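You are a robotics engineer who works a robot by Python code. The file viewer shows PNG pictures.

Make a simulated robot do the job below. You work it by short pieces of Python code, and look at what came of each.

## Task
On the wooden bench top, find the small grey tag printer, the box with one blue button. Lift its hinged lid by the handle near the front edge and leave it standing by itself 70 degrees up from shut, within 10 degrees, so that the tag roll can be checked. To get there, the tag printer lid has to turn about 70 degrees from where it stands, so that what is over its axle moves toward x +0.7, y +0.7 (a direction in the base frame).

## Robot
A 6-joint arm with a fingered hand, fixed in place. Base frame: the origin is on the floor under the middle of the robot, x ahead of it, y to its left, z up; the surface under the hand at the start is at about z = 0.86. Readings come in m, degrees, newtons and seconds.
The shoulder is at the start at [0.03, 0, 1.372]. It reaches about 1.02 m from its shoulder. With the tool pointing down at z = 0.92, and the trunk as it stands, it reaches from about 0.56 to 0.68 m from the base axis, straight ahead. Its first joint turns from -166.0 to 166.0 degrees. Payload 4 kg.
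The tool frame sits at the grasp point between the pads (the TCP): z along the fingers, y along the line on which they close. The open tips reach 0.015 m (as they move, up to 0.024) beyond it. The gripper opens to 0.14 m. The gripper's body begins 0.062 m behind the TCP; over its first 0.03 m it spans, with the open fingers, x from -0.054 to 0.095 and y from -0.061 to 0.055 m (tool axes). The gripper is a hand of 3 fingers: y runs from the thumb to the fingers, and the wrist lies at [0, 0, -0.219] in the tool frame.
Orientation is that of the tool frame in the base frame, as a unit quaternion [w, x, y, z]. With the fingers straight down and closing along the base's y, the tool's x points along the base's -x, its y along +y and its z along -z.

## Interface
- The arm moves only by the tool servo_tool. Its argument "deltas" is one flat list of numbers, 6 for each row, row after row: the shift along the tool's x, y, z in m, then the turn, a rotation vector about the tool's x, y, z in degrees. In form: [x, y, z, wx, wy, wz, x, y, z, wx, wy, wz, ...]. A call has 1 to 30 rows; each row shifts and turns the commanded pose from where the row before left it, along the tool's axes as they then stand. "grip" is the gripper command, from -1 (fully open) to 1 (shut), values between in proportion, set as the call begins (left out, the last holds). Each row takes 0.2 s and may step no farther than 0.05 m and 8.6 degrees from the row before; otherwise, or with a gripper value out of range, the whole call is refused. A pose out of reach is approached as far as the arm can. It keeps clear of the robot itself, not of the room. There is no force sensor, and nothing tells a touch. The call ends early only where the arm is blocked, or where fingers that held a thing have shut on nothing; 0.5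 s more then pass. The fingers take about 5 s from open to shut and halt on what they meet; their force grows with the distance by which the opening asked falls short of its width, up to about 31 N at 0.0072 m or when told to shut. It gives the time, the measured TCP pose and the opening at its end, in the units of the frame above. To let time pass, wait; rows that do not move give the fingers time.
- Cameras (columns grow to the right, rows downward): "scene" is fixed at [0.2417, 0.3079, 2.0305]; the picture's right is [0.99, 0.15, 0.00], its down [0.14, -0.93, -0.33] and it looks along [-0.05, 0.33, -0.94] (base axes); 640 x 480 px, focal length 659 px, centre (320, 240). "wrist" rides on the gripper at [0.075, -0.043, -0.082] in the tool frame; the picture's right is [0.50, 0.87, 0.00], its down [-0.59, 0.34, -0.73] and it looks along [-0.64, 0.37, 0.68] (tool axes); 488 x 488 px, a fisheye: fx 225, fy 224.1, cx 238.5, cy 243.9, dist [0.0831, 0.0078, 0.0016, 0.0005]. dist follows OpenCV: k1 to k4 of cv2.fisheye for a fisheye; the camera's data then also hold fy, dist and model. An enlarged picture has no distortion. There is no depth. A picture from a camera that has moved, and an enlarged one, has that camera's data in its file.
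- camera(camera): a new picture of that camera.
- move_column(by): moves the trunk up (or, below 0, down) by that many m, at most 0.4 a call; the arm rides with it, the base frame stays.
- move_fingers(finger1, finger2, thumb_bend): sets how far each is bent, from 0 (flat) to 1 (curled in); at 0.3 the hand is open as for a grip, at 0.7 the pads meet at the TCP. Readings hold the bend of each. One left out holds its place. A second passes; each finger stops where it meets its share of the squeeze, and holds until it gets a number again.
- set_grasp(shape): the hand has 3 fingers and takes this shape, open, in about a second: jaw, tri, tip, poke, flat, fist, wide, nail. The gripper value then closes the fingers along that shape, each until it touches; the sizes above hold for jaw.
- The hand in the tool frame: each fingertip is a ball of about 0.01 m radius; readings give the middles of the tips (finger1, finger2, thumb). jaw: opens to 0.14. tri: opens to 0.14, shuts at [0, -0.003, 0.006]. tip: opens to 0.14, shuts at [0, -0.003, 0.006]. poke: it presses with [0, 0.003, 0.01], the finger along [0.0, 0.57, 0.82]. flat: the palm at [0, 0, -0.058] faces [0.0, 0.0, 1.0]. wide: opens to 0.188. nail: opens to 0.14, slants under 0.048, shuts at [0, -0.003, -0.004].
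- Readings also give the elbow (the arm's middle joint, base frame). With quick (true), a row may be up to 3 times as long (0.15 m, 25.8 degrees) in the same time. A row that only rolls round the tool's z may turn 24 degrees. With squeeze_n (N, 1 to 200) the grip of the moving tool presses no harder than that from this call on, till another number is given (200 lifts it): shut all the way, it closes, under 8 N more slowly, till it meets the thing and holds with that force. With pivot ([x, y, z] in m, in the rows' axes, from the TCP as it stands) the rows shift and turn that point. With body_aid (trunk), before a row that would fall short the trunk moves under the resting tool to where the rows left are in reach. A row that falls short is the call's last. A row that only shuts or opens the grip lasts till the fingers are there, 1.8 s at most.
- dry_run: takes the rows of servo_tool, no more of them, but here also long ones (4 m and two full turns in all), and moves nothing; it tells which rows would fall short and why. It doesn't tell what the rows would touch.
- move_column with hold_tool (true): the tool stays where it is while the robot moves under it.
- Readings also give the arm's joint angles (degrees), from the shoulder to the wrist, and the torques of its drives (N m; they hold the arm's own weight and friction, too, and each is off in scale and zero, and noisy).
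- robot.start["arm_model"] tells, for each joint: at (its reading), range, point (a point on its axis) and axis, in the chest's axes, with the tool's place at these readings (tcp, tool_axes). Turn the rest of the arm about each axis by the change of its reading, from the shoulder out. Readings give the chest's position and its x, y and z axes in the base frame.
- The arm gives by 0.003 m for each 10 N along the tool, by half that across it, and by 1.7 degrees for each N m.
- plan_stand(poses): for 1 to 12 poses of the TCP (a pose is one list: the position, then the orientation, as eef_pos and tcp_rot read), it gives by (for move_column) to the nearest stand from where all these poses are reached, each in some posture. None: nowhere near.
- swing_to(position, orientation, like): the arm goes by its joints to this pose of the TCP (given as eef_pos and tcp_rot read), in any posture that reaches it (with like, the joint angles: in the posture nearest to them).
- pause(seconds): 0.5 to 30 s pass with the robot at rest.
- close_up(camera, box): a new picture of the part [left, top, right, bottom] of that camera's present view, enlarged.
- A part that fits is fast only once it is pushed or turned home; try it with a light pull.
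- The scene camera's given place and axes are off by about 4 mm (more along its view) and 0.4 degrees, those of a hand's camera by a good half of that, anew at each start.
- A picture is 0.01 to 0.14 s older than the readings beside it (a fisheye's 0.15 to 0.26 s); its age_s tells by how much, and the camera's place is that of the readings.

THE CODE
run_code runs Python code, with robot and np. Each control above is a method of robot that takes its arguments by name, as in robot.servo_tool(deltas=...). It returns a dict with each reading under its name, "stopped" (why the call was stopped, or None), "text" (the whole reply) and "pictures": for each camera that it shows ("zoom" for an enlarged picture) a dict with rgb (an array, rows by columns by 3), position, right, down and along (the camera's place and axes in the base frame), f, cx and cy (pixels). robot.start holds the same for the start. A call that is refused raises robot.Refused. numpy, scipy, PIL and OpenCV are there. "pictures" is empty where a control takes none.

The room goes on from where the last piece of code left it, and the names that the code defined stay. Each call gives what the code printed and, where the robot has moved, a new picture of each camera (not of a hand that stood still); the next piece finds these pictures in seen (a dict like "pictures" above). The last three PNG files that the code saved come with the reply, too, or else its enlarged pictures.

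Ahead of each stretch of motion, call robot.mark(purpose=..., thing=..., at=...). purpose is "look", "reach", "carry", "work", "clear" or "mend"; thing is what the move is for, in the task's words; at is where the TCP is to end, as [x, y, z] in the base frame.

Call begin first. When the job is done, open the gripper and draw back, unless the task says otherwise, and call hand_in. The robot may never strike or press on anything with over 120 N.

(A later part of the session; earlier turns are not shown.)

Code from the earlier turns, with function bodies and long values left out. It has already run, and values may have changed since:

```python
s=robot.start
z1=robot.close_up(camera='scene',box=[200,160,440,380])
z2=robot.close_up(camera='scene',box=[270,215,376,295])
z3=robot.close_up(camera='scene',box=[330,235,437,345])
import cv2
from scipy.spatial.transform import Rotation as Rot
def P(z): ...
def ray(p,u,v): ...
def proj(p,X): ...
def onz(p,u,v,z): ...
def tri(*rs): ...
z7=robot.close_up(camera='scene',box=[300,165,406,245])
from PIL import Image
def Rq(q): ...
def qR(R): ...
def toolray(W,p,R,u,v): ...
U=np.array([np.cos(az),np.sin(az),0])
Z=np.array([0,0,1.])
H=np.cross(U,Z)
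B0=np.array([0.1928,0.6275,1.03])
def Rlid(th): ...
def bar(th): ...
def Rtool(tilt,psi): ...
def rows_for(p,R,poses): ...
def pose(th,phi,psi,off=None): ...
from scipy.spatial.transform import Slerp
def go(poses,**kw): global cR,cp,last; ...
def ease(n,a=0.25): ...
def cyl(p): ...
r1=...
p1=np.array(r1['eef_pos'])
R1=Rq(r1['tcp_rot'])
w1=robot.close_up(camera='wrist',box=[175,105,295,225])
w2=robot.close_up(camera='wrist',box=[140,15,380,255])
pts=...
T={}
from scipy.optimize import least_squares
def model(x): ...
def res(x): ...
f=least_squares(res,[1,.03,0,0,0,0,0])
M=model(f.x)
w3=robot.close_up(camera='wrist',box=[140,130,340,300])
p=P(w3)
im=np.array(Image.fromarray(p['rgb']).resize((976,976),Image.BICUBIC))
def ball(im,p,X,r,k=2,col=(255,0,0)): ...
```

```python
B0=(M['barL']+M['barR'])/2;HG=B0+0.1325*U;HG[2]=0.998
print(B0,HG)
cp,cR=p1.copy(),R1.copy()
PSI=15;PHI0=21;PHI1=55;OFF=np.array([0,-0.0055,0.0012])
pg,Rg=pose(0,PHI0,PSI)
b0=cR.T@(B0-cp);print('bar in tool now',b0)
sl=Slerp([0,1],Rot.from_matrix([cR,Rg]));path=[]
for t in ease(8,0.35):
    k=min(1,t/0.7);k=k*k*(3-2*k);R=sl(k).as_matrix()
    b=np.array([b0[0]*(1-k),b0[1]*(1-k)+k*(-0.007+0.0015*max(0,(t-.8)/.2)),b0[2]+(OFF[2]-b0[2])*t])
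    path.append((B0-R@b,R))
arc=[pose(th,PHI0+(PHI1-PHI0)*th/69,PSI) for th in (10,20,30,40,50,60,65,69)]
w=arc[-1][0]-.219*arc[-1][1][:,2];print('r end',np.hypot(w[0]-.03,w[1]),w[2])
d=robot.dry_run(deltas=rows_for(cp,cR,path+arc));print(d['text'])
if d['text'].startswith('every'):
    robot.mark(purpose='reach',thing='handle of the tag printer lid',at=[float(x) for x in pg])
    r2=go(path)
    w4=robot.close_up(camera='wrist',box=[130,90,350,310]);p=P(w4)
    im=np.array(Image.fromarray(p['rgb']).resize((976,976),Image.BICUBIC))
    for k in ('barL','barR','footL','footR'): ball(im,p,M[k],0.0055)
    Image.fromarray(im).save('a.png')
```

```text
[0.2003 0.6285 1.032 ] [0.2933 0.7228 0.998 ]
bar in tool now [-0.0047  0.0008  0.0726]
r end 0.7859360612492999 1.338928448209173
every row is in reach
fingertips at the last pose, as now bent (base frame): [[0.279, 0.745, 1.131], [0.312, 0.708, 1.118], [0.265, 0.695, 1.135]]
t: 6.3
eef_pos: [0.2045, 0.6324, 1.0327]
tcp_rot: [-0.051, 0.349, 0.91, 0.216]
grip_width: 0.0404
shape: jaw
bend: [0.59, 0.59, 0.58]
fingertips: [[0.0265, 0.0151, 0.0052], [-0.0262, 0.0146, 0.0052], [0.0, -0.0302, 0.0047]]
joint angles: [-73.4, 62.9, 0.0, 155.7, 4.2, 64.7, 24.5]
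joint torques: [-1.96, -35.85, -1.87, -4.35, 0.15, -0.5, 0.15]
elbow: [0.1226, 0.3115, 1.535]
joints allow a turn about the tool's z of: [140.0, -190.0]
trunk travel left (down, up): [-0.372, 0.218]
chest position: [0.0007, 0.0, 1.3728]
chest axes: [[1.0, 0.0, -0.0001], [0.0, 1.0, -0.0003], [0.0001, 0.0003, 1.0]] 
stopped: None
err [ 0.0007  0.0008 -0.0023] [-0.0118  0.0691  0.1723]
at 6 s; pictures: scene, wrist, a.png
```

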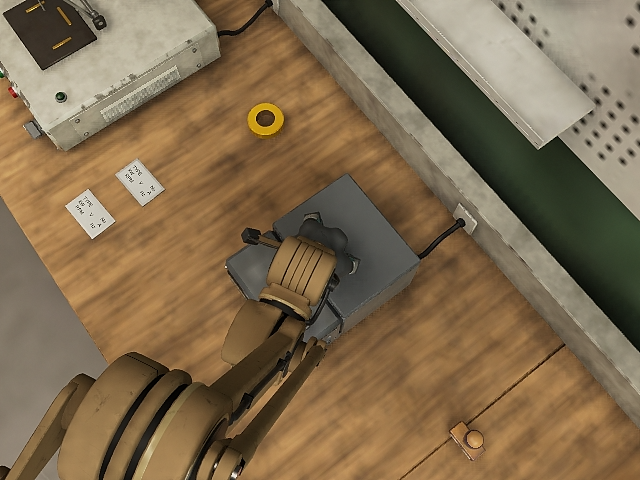

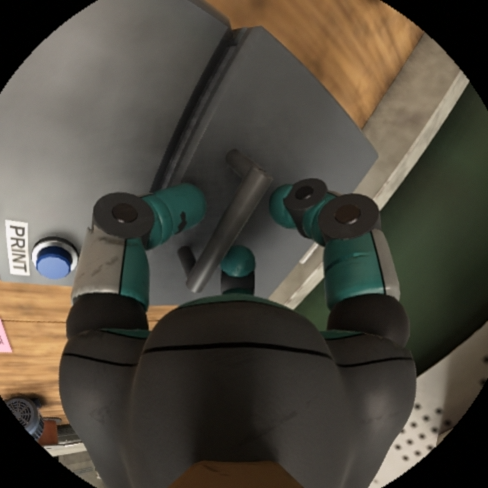

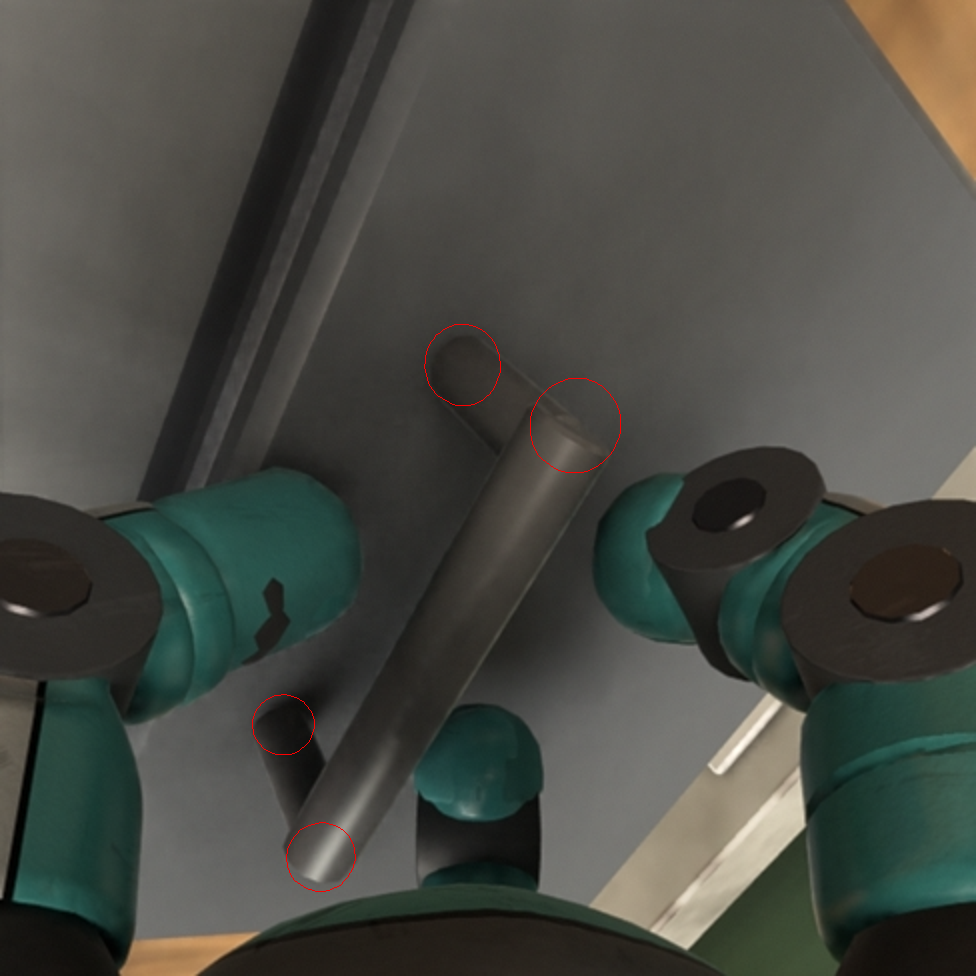

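```python
p2=np.array(r2['eef_pos']);R2=Rq(r2['tcp_rot']);W2=seen['wrist']
print('bar in tool',R2.T@(B0-p2))
print('L',tri(ray(P(w1),344,121.5),ray(P(w4),569/2,433/2)),'R',tri(ray(P(w1),165.5,437.5),ray(P(w4),315/2,860/2)))
print('bright plate',tri(ray(P(w4),714/2,770/2),ray(s['pictures']['scene'],470,236)))
w5=robot.close_up(camera='wrist',box=[140,15,400,320])
robot.mark(purpose='reach',thing='handle of the tag printer lid',at=[float(x) for x in p2])
cp=p2.copy()
r3=go([(cp,cR)],grip=1,squeeze_n=12)
w6=robot.close_up(camera='wrist',box=[130,90,350,310])
```

```text
bar in tool [ 0.0006 -0.0056 -0.0013]
L (array([0.1659, 0.6503, 1.0422]), [0.0, 0.0]) R (array([0.2257, 0.6002, 1.0336]), [0.0, 0.0])
bright plate (array([0.4437, 0.7415, 0.9373]), [0.009, 0.009])
t: 8.8
eef_pos: [0.2042, 0.6337, 1.0323]
tcp_rot: [-0.05, 0.351, 0.91, 0.216]
grip_width: 0.0139
shape: jaw
bend: [0.7, 0.72, 0.64]
fingertips: [[0.0099, 0.0055, 0.006], [-0.0087, 0.0049, 0.0046], [0.0002, -0.0189, 0.0047]]
joint angles: [-73.4, 63.1, 0.0, 155.6, 4.2, 64.6, 24.5]
joint torques: [-2.06, -37.14, -1.75, -3.99, 0.23, -0.34, 0.12]
elbow: [0.1232, 0.3109, 1.5383]
joints allow a turn about the tool's z of: [140.0, -190.0]
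trunk travel left (down, up): [-0.372, 0.218]
chest position: [0.0002, 0.0017, 1.3716]
chest axes: [[1.0, 0.0, -0.0003], [0.0, 1.0, -0.0007], [0.0003, 0.0007, 1.0]] 
stopped: None
err [-0.0003  0.0013 -0.0004] [-0.0631 -0.0847  0.3562]
at 9 s; pictures: scene, wrist, 049_zoom.png, 051_zoom.png
```

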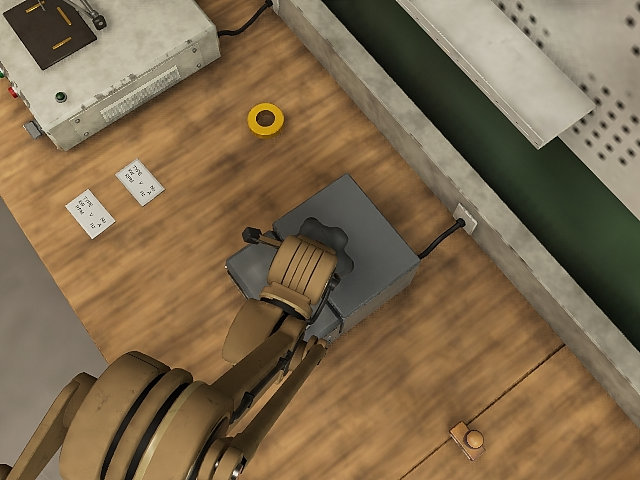

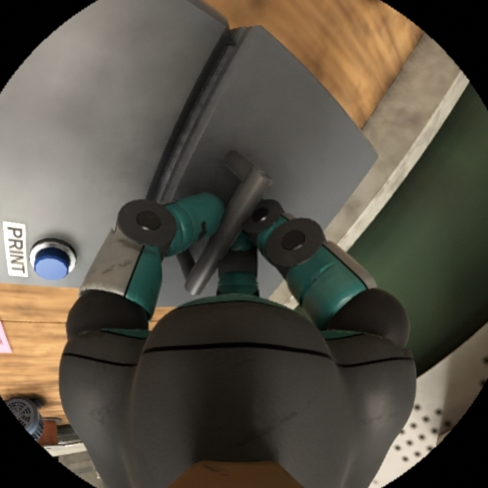

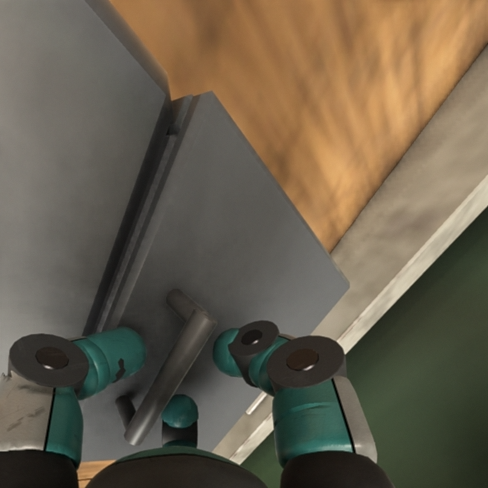

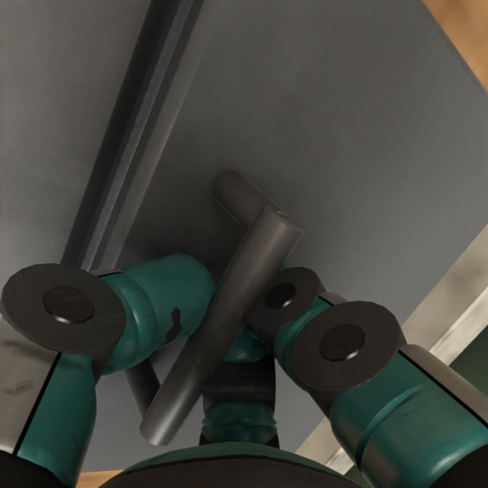

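```python
W3=seen['wrist']
OFF=np.array([0.003,-0.007,-0.004])
B0=cp+cR@OFF;HG=B0+0.1305*U-0.033*Z;print(B0,HG)
THE=69
def apose(th): return pose(th,PHI0+(PHI1-PHI0)*th/THE,PSI)
print(apose(0)[0]-cp)
path=[apose(36*t) for t in ease(13,0.25)]
robot.mark(purpose='work',thing='tag printer lid',at=[float(x) for x in apose(THE)[0]])
r4=go(path)
w7=robot.close_up(camera='wrist',box=[130,90,350,310])
z8=robot.close_up(camera='scene',box=[200,130,440,380])
```

```text
[0.1974 0.6279 1.0345] [0.289  0.7208 1.0015]
[0. 0. 0.]
t: 11.9
eef_pos: [0.2343, 0.6654, 1.0993]
tcp_rot: [-0.111, 0.374, 0.918, 0.072]
grip_width: 0.015
shape: jaw
bend: [0.7, 0.72, 0.64]
fingertips: [[0.0085, 0.0052, 0.0055], [-0.0087, 0.0049, 0.0046], [0.0002, -0.0189, 0.0047]]
joint angles: [-69.1, 61.6, 0.0, 134.3, 12.6, 81.5, 22.4]
joint torques: [-2.33, -41.2, -1.71, -6.64, 0.83, -0.31, 0.09]
elbow: [0.1445, 0.2968, 1.5457]
joints allow a turn about the tool's z of: [150.0, -190.0]
trunk travel left (down, up): [-0.372, 0.218]
chest position: [0.0003, 0.0017, 1.3716]
chest axes: [[1.0, -0.0002, -0.0004], [0.0002, 1.0, -0.0008], [0.0004, 0.0008, 1.0]] 
stopped: None
err [-0.0006  0.0021 -0.0013] [-0.1024 -0.0573  0.0785]
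at 12 s; pictures: scene, wrist, 054_zoom.png, 055_zoom.png
```

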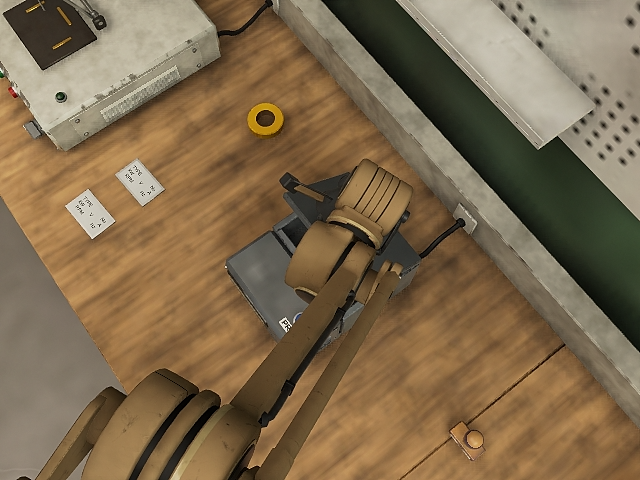

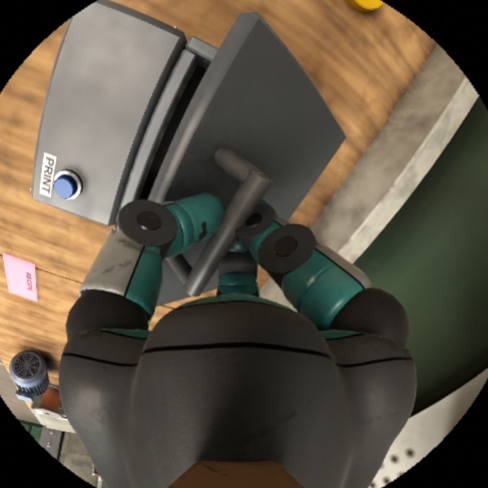

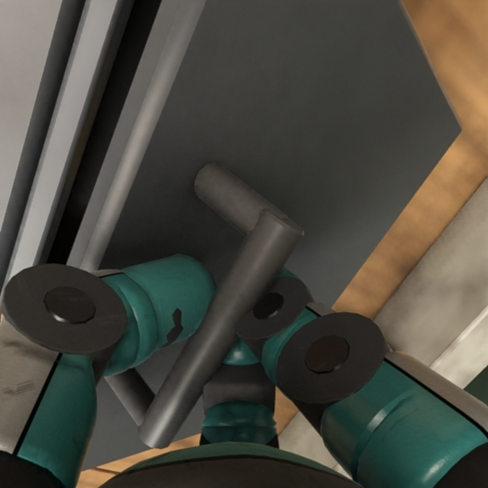

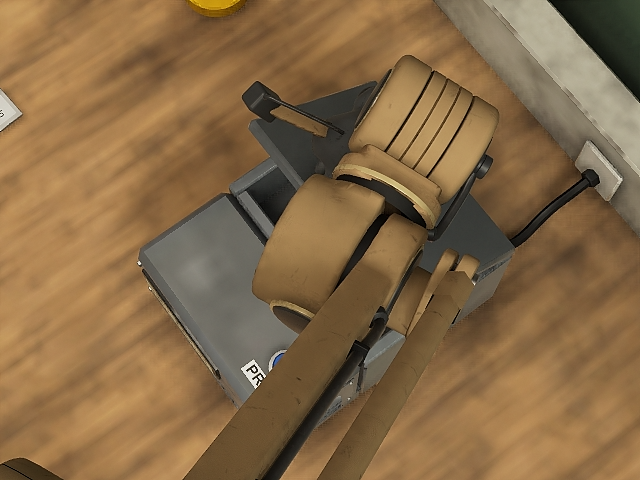

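```python
W4=seen['wrist'];p4=np.array(r4['eef_pos']);R4=Rq(r4['tcp_rot'])
w8=robot.close_up(camera='wrist',box=[150,0,380,230])
z9=robot.close_up(camera='scene',box=[260,160,366,240])
z10=robot.close_up(camera='scene',box=[330,235,437,345])
Image.fromarray(P(w8)['rgb']).resize((976,976),Image.BICUBIC).save('a.png')
Image.fromarray(P(z9)['rgb']).point(lambda v:min(255,int(v*1.6))).save('b.png')
Image.fromarray(P(z10)['rgb']).point(lambda v:min(255,int(v*1.6))).save('c.png')
o,d=toolray(W4,p4,R4,147,221);print('thumb joint',o+d*(0.012-o[0])/d[0])
Hm=(M['RL']+M['RR'])/2;Hm[2]=0.999
for th in (33,35,37):
    X=Hm+Rlid(th)@(M['FL']-Hm);print(th,proj(P(z9),X-np.array([f.x[2],f.x[3],0])),2*proj(P(w8),X),2*proj(P(w8),Hm+Rlid(th)@(M['RL']-Hm)))
```

```text
thumb joint [ 0.012  -0.0461 -0.0233]
33 [[141.0066 213.406 ]] [[229.1924 259.8333]] [[402.2693 566.233 ]]
35 [[150.0021 199.7871]] [[248.4622 261.4269]] [[402.3241 566.312 ]]
37 [[159.5711 185.9141]] [[269.6124 264.2362]] [[402.3733 566.3884]]
at 12 s; pictures: a.png, b.png, c.png
```

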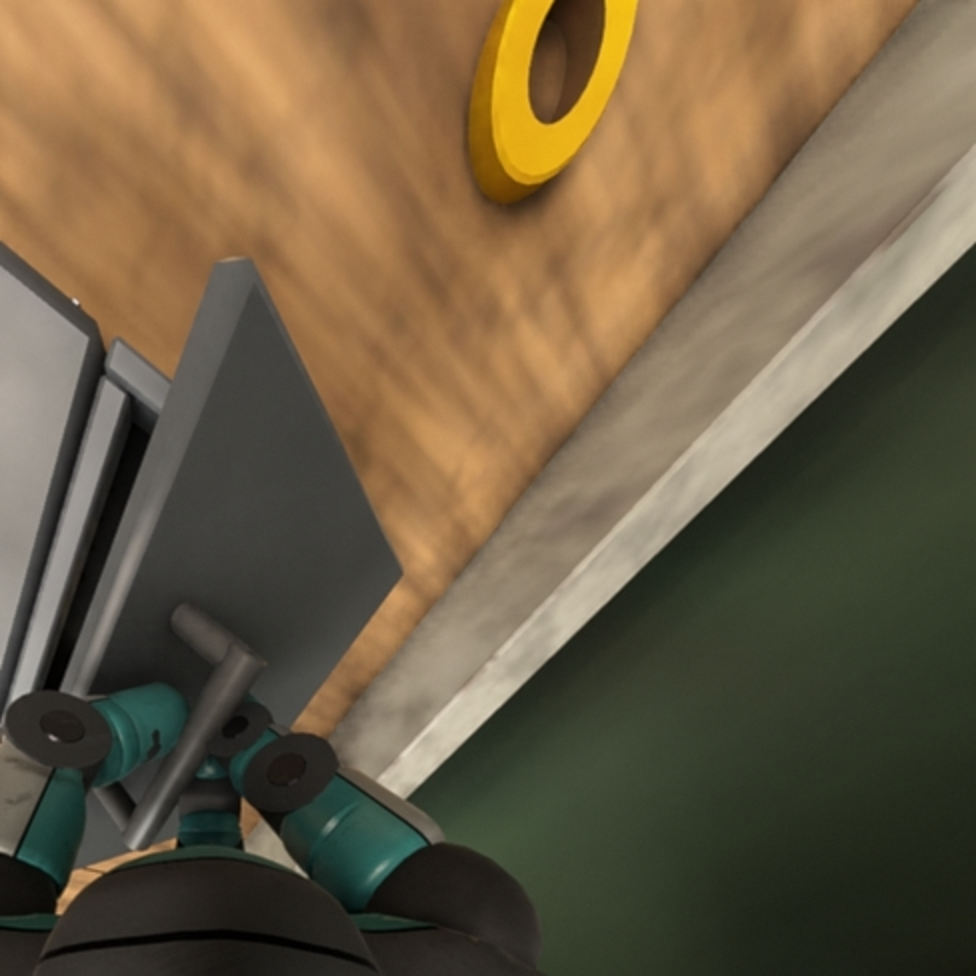

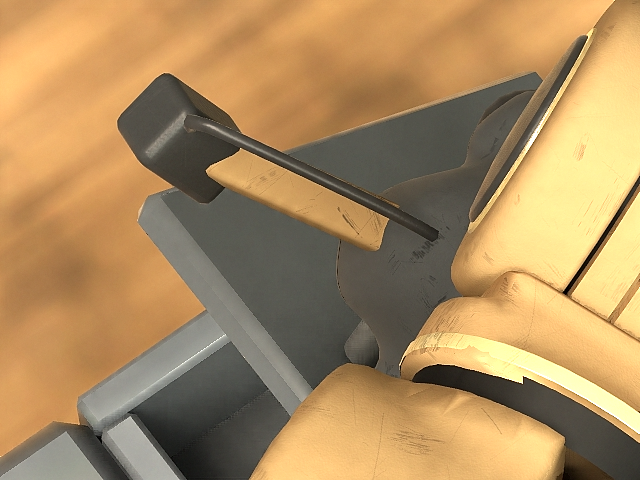

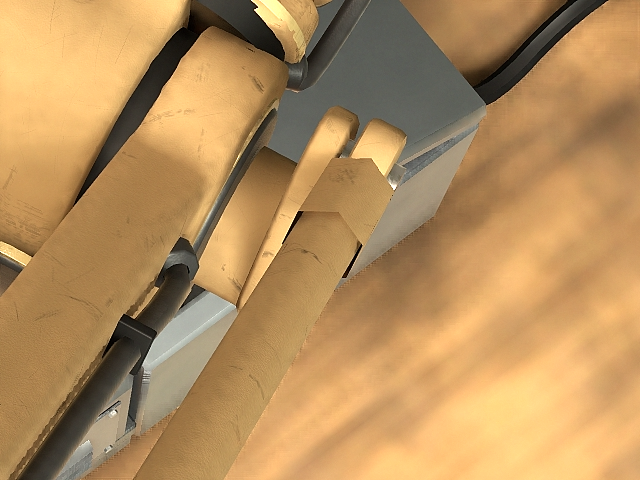

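```python
ph36=PHI0+(PHI1-PHI0)*36/THE
THE2=69.5;PHE=53.5
def bpose(th): return pose(th,ph36+(PHE-ph36)*(th-36)/(THE2-36),PSI)
path=[bpose(36+(THE2-36)*t) for t in ease(14,0.3)]
w=path[-1][0]-.219*path[-1][1][:,2];print('r end',np.hypot(w[0]-.03,w[1]),w[2])
A=Rlid(THE2)@(-U)
d=robot.dry_run(deltas=rows_for(cp,cR,path+[(path[-1][0]+A*k,path[-1][1]) for k in (.015,.03,.05,.08)]));print(d['text'])
if d['text'].startswith('every'):
    robot.mark(purpose='work',thing='tag printer lid',at=[float(x) for x in path[-1][0]])
    r5=go(path)
    w9=robot.close_up(camera='wrist',box=[100,90,340,330])
    z11=robot.close_up(camera='scene',box=[240,110,460,330])
    for th in (65,70,75):
        X=Hm+Rlid(th)@(M['FL']-Hm);print(th,proj(P(z11),X-np.array([f.x[2],f.x[3],0])),proj(robot.camera(camera='wrist')['pictures']['wrist'],X))
```

```text
r end 0.7892280076580246 1.3322692236560458
every row is in reach
fingertips at the last pose, as now bent (base frame): [[0.26, 0.703, 1.201], [0.27, 0.69, 1.197], [0.249, 0.68, 1.206]]
t: 15.2
eef_pos: [0.2819, 0.714, 1.1278]
tcp_rot: [-0.174, 0.392, 0.9, -0.077]
grip_width: 0.0079
shape: jaw
bend: [0.7, 0.72, 0.64]
fingertips: [[0.0085, 0.0052, 0.0055], [-0.008, 0.0039, 0.0053], [-0.0004, -0.0171, 0.0048]]
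joint angles: [-64.9, 83.2, 0.0, 104.4, 19.9, 99.2, 23.5]
joint torques: [-1.68, -48.91, -1.96, -9.42, 1.06, 0.18, 0.06]
elbow: [0.1845, 0.3274, 1.4152]
joints allow a turn about the tool's z of: [140.0, -190.0]
trunk travel left (down, up): [-0.372, 0.218]
chest position: [0.0003, 0.0018, 1.3716]
chest axes: [[1.0, -0.0001, -0.0004], [0.0001, 1.0, -0.0008], [0.0004, 0.0008, 1.0]] 
stopped: None
err [-0.0019  0.0012 -0.0011] [-0.1141  0.337   0.2886]
65 [[248.6143 100.9188]] [[246.0505  -7.1647]]
70 [[263.5609  87.4886]] [[276.5579  -0.4814]]
75 [[279.0026  74.4673]] [[311.2237  11.4523]]
at 15 s; pictures: scene, wrist, 062_zoom.png, 063_zoom.png
```

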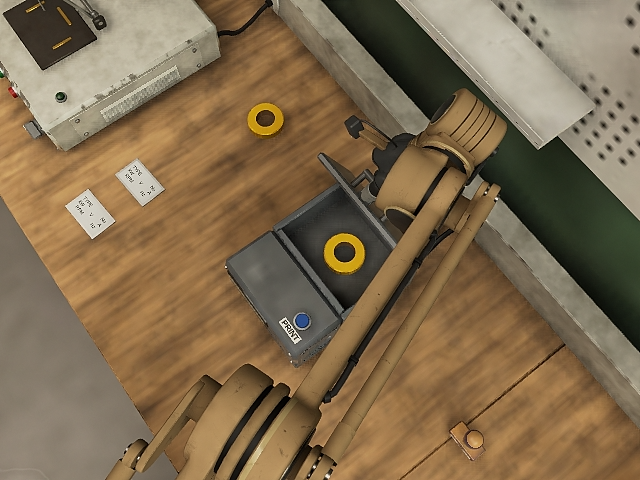

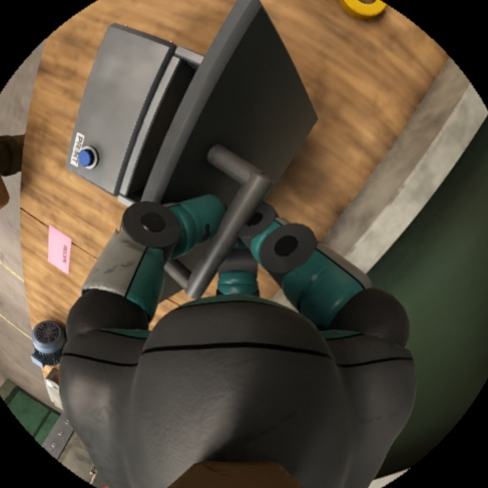

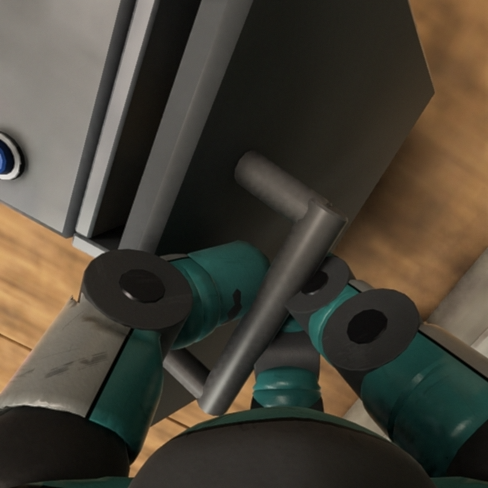

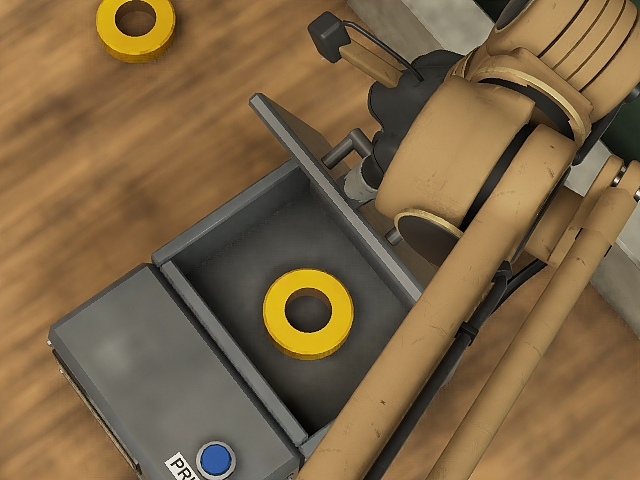

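```python
pend=cp+A*0.045+np.array([0,0,0.045])-0.05*U+0.02*H
robot.mark(purpose='clear',thing='handle of the tag printer lid',at=[float(x) for x in pend])
r6=robot.move_fingers(finger1=0.3,finger2=0.3)
print(r6['text'])
z12=robot.close_up(camera='scene',box=[240,110,460,330])
```

```text
t: 16.5
eef_pos: [0.2832, 0.7129, 1.1283]
tcp_rot: [-0.174, 0.391, 0.901, -0.077]
grip_width: 0.0188
shape: fingers
bend: [0.59, 0.61, 0.65]
fingertips: [[0.0178, 0.0101, 0.0097], [-0.016, 0.0089, 0.0092], [-0.0001, -0.0179, 0.0052]]
joint angles: [-64.9, 83.3, 0.0, 104.1, 19.9, 99.2, 23.4]
joint torques: [-1.58, -45.97, -1.87, -7.91, 0.56, -0.19, 0.16]
elbow: [0.1848, 0.3294, 1.4169]
trunk travel left (down, up): [-0.372, 0.218]
chest position: [-0.0001, 0.0012, 1.3716]
chest axes: [[1.0, 0.0, -0.0001], [0.0, 1.0, -0.0004], [0.0001, 0.0004, 1.0]]
at 16 s; pictures: scene, wrist, 069_zoom.png
```

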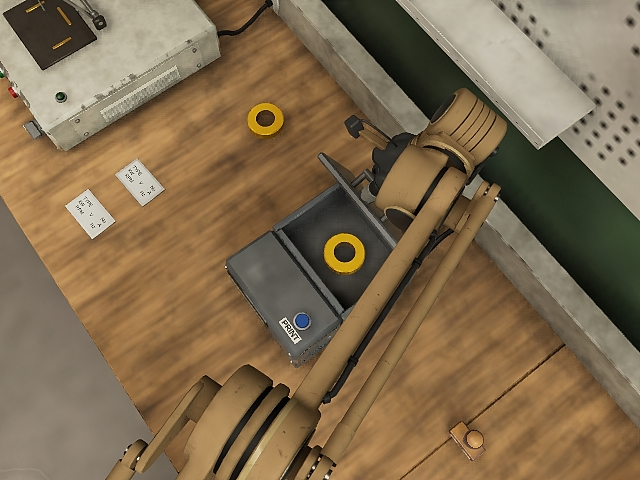

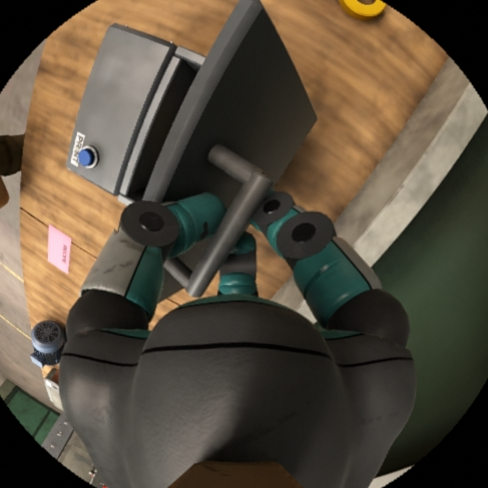

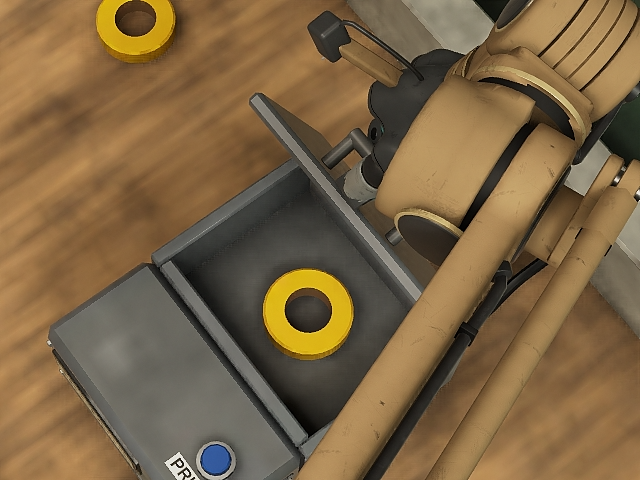

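```python
c=robot.camera(camera='wrist');print(c['text'],list(c.keys()))
Image.fromarray(c['pictures']['wrist']['rgb']).save('a.png')
d=robot.dry_run(deltas=[0,0,0,0,0,0]);print(d['text'])
import re,ast
tips=np.array(ast.literal_eval(d['text'].split('(base frame):')[1].strip()));print((tips-np.array(r6['eef_pos']))@Rq(r6['tcp_rot']))
```

```text
taken ['stopped', 'text', 'taken', 'pictures']
every row is in reach
fingertips at the last pose, as now bent (base frame): [[0.275, 0.733, 1.122], [0.296, 0.707, 1.115], [0.269, 0.7, 1.13]]
[[ 0.0183  0.0099  0.0089]
 [-0.0158  0.0083  0.0076]
 [ 0.     -0.0189  0.0038]]
at 16 s; pictures: scene, wrist, a.png
```

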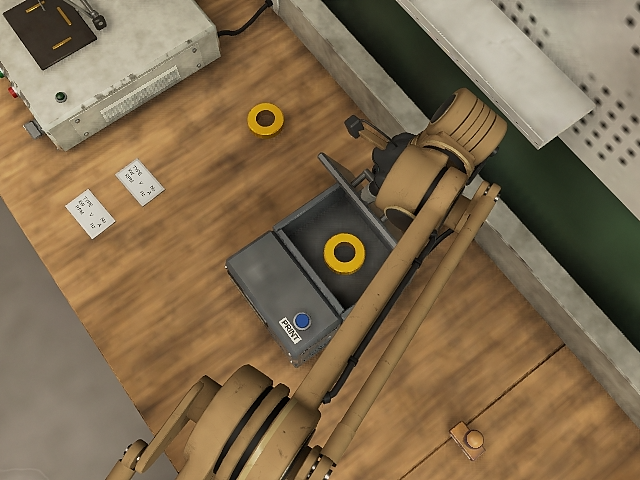

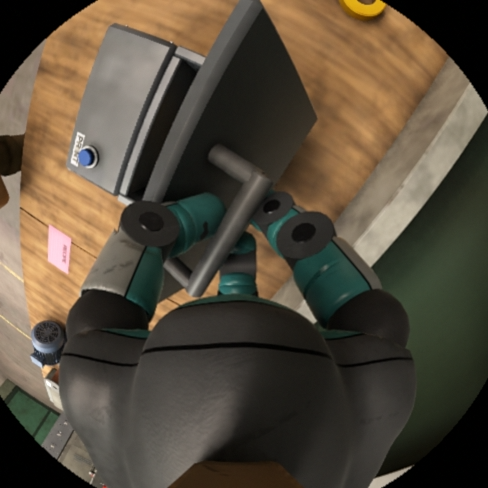

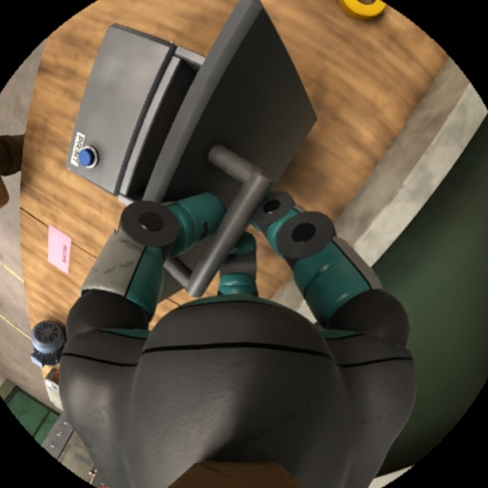

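```python
prev=0.59
for i in range(4):
    r7=robot.move_fingers(finger1=0.3,finger2=0.3)
    print(r7['t'],r7['bend'],r7['fingertips'])
    if abs(r7['fingertips'][1][0])>0.05 or prev-r7['bend'][0]<0.02: break
    prev=r7['bend'][0]
z12=robot.close_up(camera='scene',box=[240,110,460,330])
```

```text
17.8 [0.55, 0.48, 0.65] [[0.0229, 0.0128, 0.0127], [-0.0344, 0.0194, 0.0147], [-0.0001, -0.0179, 0.0052]]
19.1 [0.47, 0.38, 0.65] [[0.0375, 0.0209, 0.0133], [-0.0529, 0.0314, 0.0128], [-0.0001, -0.0179, 0.0052]]
at 19 s; pictures: scene, wrist, 076_zoom.png
```

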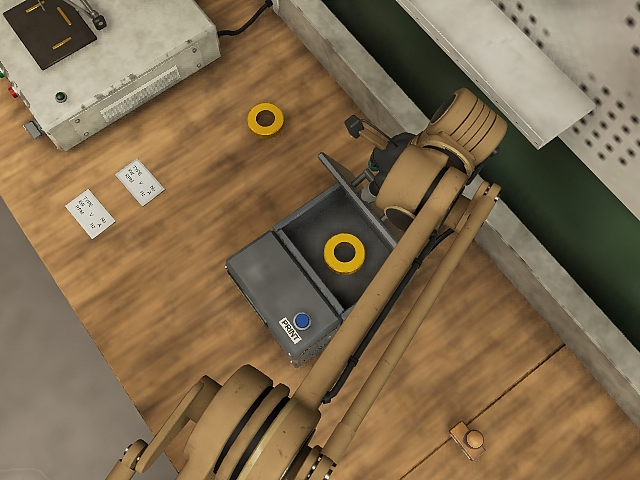

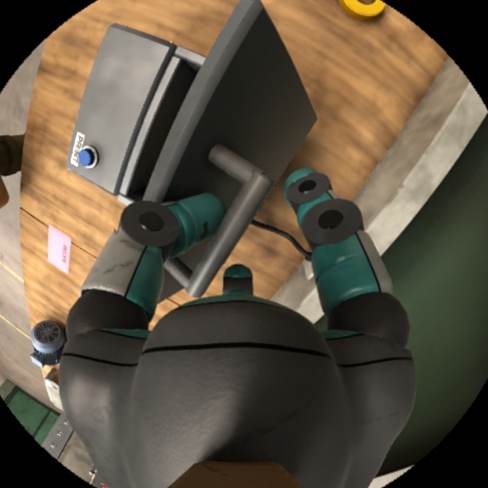

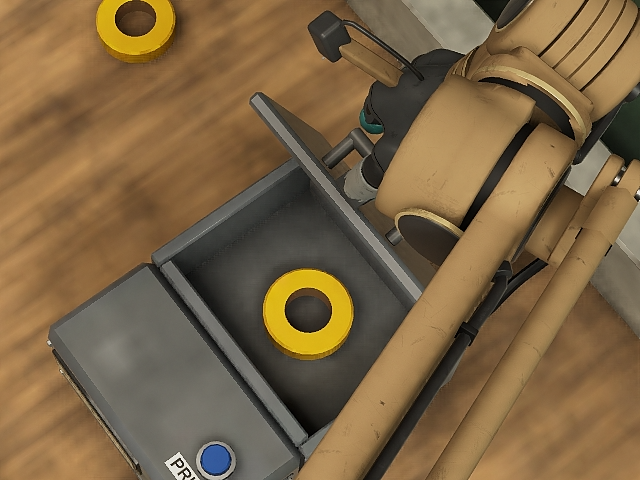

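```python
A=Rlid(68)@(-U);c0=cp.copy()
path1=[(c0+A*0.05*t,cR) for t in ease(6,0.3)]
a0=path1[-1][0];a1=c0+0.125*A;a2=c0+0.125*A+0.01*Z-0.03*U+0.04*H
path2=[((1-t)**2*a0+2*t*(1-t)*a1+t*t*a2,cR) for t in ease(14,0.25)]
d=robot.dry_run(deltas=rows_for(cp,cR,path1+path2));print(d['text'])
if d['text'].startswith('every'):
    robot.mark(purpose='clear',thing='handle of the tag printer lid',at=[float(x) for x in a2])
    r8=go(path1)
    if r8['stopped'] is None:
        r9=go(path2,grip=-1)
    z13=robot.close_up(camera='scene',box=[240,110,460,330])
```

```text
every row is in reach
fingertips at the last pose, as now bent (base frame): [[0.243, 0.671, 1.246], [0.308, 0.612, 1.223], [0.244, 0.617, 1.256]]
t: 20.9
eef_pos: [0.2705, 0.6993, 1.1765]
tcp_rot: [-0.174, 0.391, 0.901, -0.077]
grip_width: 0.0645
shape: fingers
bend: [0.34, 0.32, 0.64]
fingertips: [[0.0597, 0.0352, 0.0099], [-0.0633, 0.0356, 0.0089], [0.0007, -0.0173, 0.0033]]
joint angles: [-65.3, 73.2, 0.0, 106.9, 20.0, 99.1, 23.9]
joint torques: [-1.23, -43.01, -1.87, -7.65, 0.55, 0.15, 0.08]
elbow: [0.1738, 0.3196, 1.4747]
joints allow a turn about the tool's z of: [140.0, -190.0]
trunk travel left (down, up): [-0.372, 0.218]
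chest position: [0.0001, 0.0012, 1.3716]
chest axes: [[1.0, 0.0, -0.0002], [0.0, 1.0, -0.0004], [0.0002, 0.0004, 1.0]] 
stopped: None
err [-0.0002 -0.0002  0.0012] [-0.1034  0.3082  0.1406]
t: 24.3
eef_pos: [0.2587, 0.6293, 1.256]
tcp_rot: [-0.174, 0.391, 0.901, -0.077]
grip_width: 0.1401
shape: jaw
bend: [0.3, 0.29, 0.3]
fingertips: [[0.0696, 0.0402, 0.0053], [-0.0697, 0.0399, 0.006], [-0.0002, -0.0799, 0.0053]]
joint angles: [-63.8, 53.5, 0.0, 112.7, 19.8, 99.6, 22.4]
joint torques: [-1.91, -38.03, -1.85, -7.93, 0.51, 0.12, 0.11]
elbow: [0.1599, 0.2618, 1.5897]
joints allow a turn about the tool's z of: [150.0, -190.0]
trunk travel left (down, up): [-0.372, 0.218]
chest position: [0.0, 0.0013, 1.3716]
chest axes: [[1.0, 0.0, -0.0002], [0.0, 1.0, -0.0004], [0.0002, 0.0004, 1.0]] 
stopped: None
err [ 0.0003 -0.0007  0.0012] [-0.1034  0.3082  0.1406]
at 24 s; pictures: scene, wrist, 081_zoom.png
```

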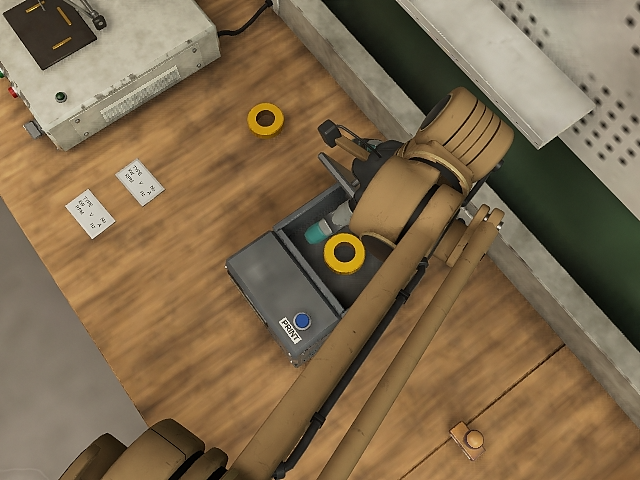

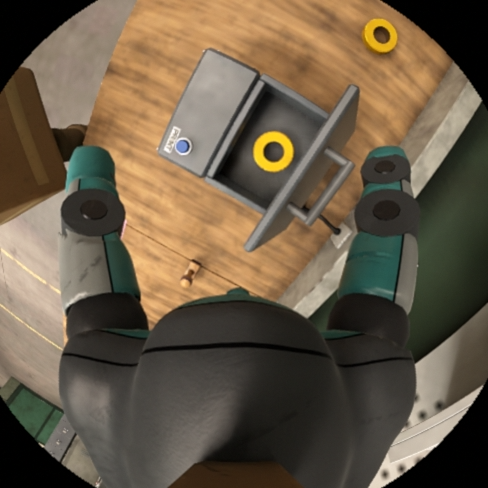

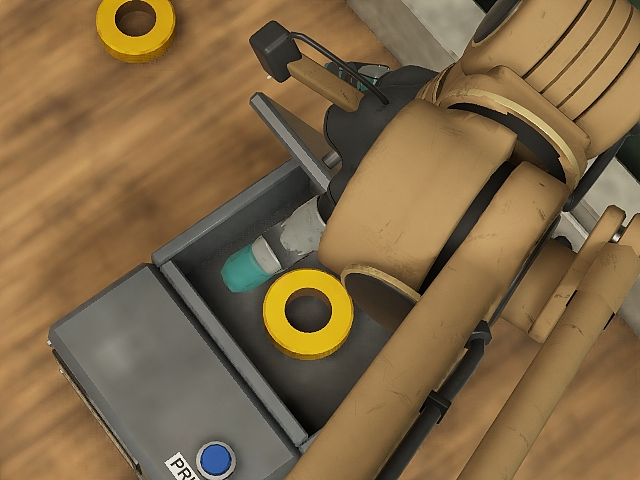

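```python
Wf=seen['wrist'];Sf=seen['scene'];off=np.array([f.x[2],f.x[3],0])
ths=np.arange(50,90,.25);FR=M['FL']+M['RR']-M['RL']
def best(p,X0,uv,o=0):
    e=[np.linalg.norm(proj(p,Hm+Rlid(t)@(X0-Hm)-o)[0]-uv) for t in ths];i=int(np.argmin(e));return ths[i],round(e[i],1)
print('scene FL',best(P(z13),M['FL'],(258,93),off))
print('wrist FL',best(Wf,M['FL'],(358,87)),'wrist FR',best(Wf,FR,(250,251)))
a=cv2.cvtColor(s['pictures']['scene']['rgb'],cv2.COLOR_RGB2GRAY)[255:350,220:315].astype(np.float32)
b=cv2.cvtColor(Sf['rgb'],cv2.COLOR_RGB2GRAY)[255:350,220:315].astype(np.float32)
print('printer shift px',cv2.phaseCorrelate(a,b))
a=cv2.cvtColor(P(z11)['rgb'],cv2.COLOR_RGB2GRAY)[88:152,236:300].astype(np.float32)
b=cv2.cvtColor(P(z13)['rgb'],cv2.COLOR_RGB2GRAY)[88:152,236:300].astype(np.float32)
print('lid corner shift since held, px (4 px = 1 deg)',cv2.phaseCorrelate(a,b))
```

```text
scene FL (np.float64(68.0), np.float64(0.5))
wrist FL (np.float64(67.0), np.float64(0.1)) wrist FR (np.float64(66.75), np.float64(0.1))
printer shift px ((0.030357069631200773, 0.02741901389470769), 0.8426131185454627)
lid corner shift since held, px (4 px = 1 deg) ((0.8154966295893615, -0.15293148545773505), 1.0001075267791748)
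at 24 s; pictures: none, as the robot has not moved
```

Request:
hand_in()

```text
Handed in.
```

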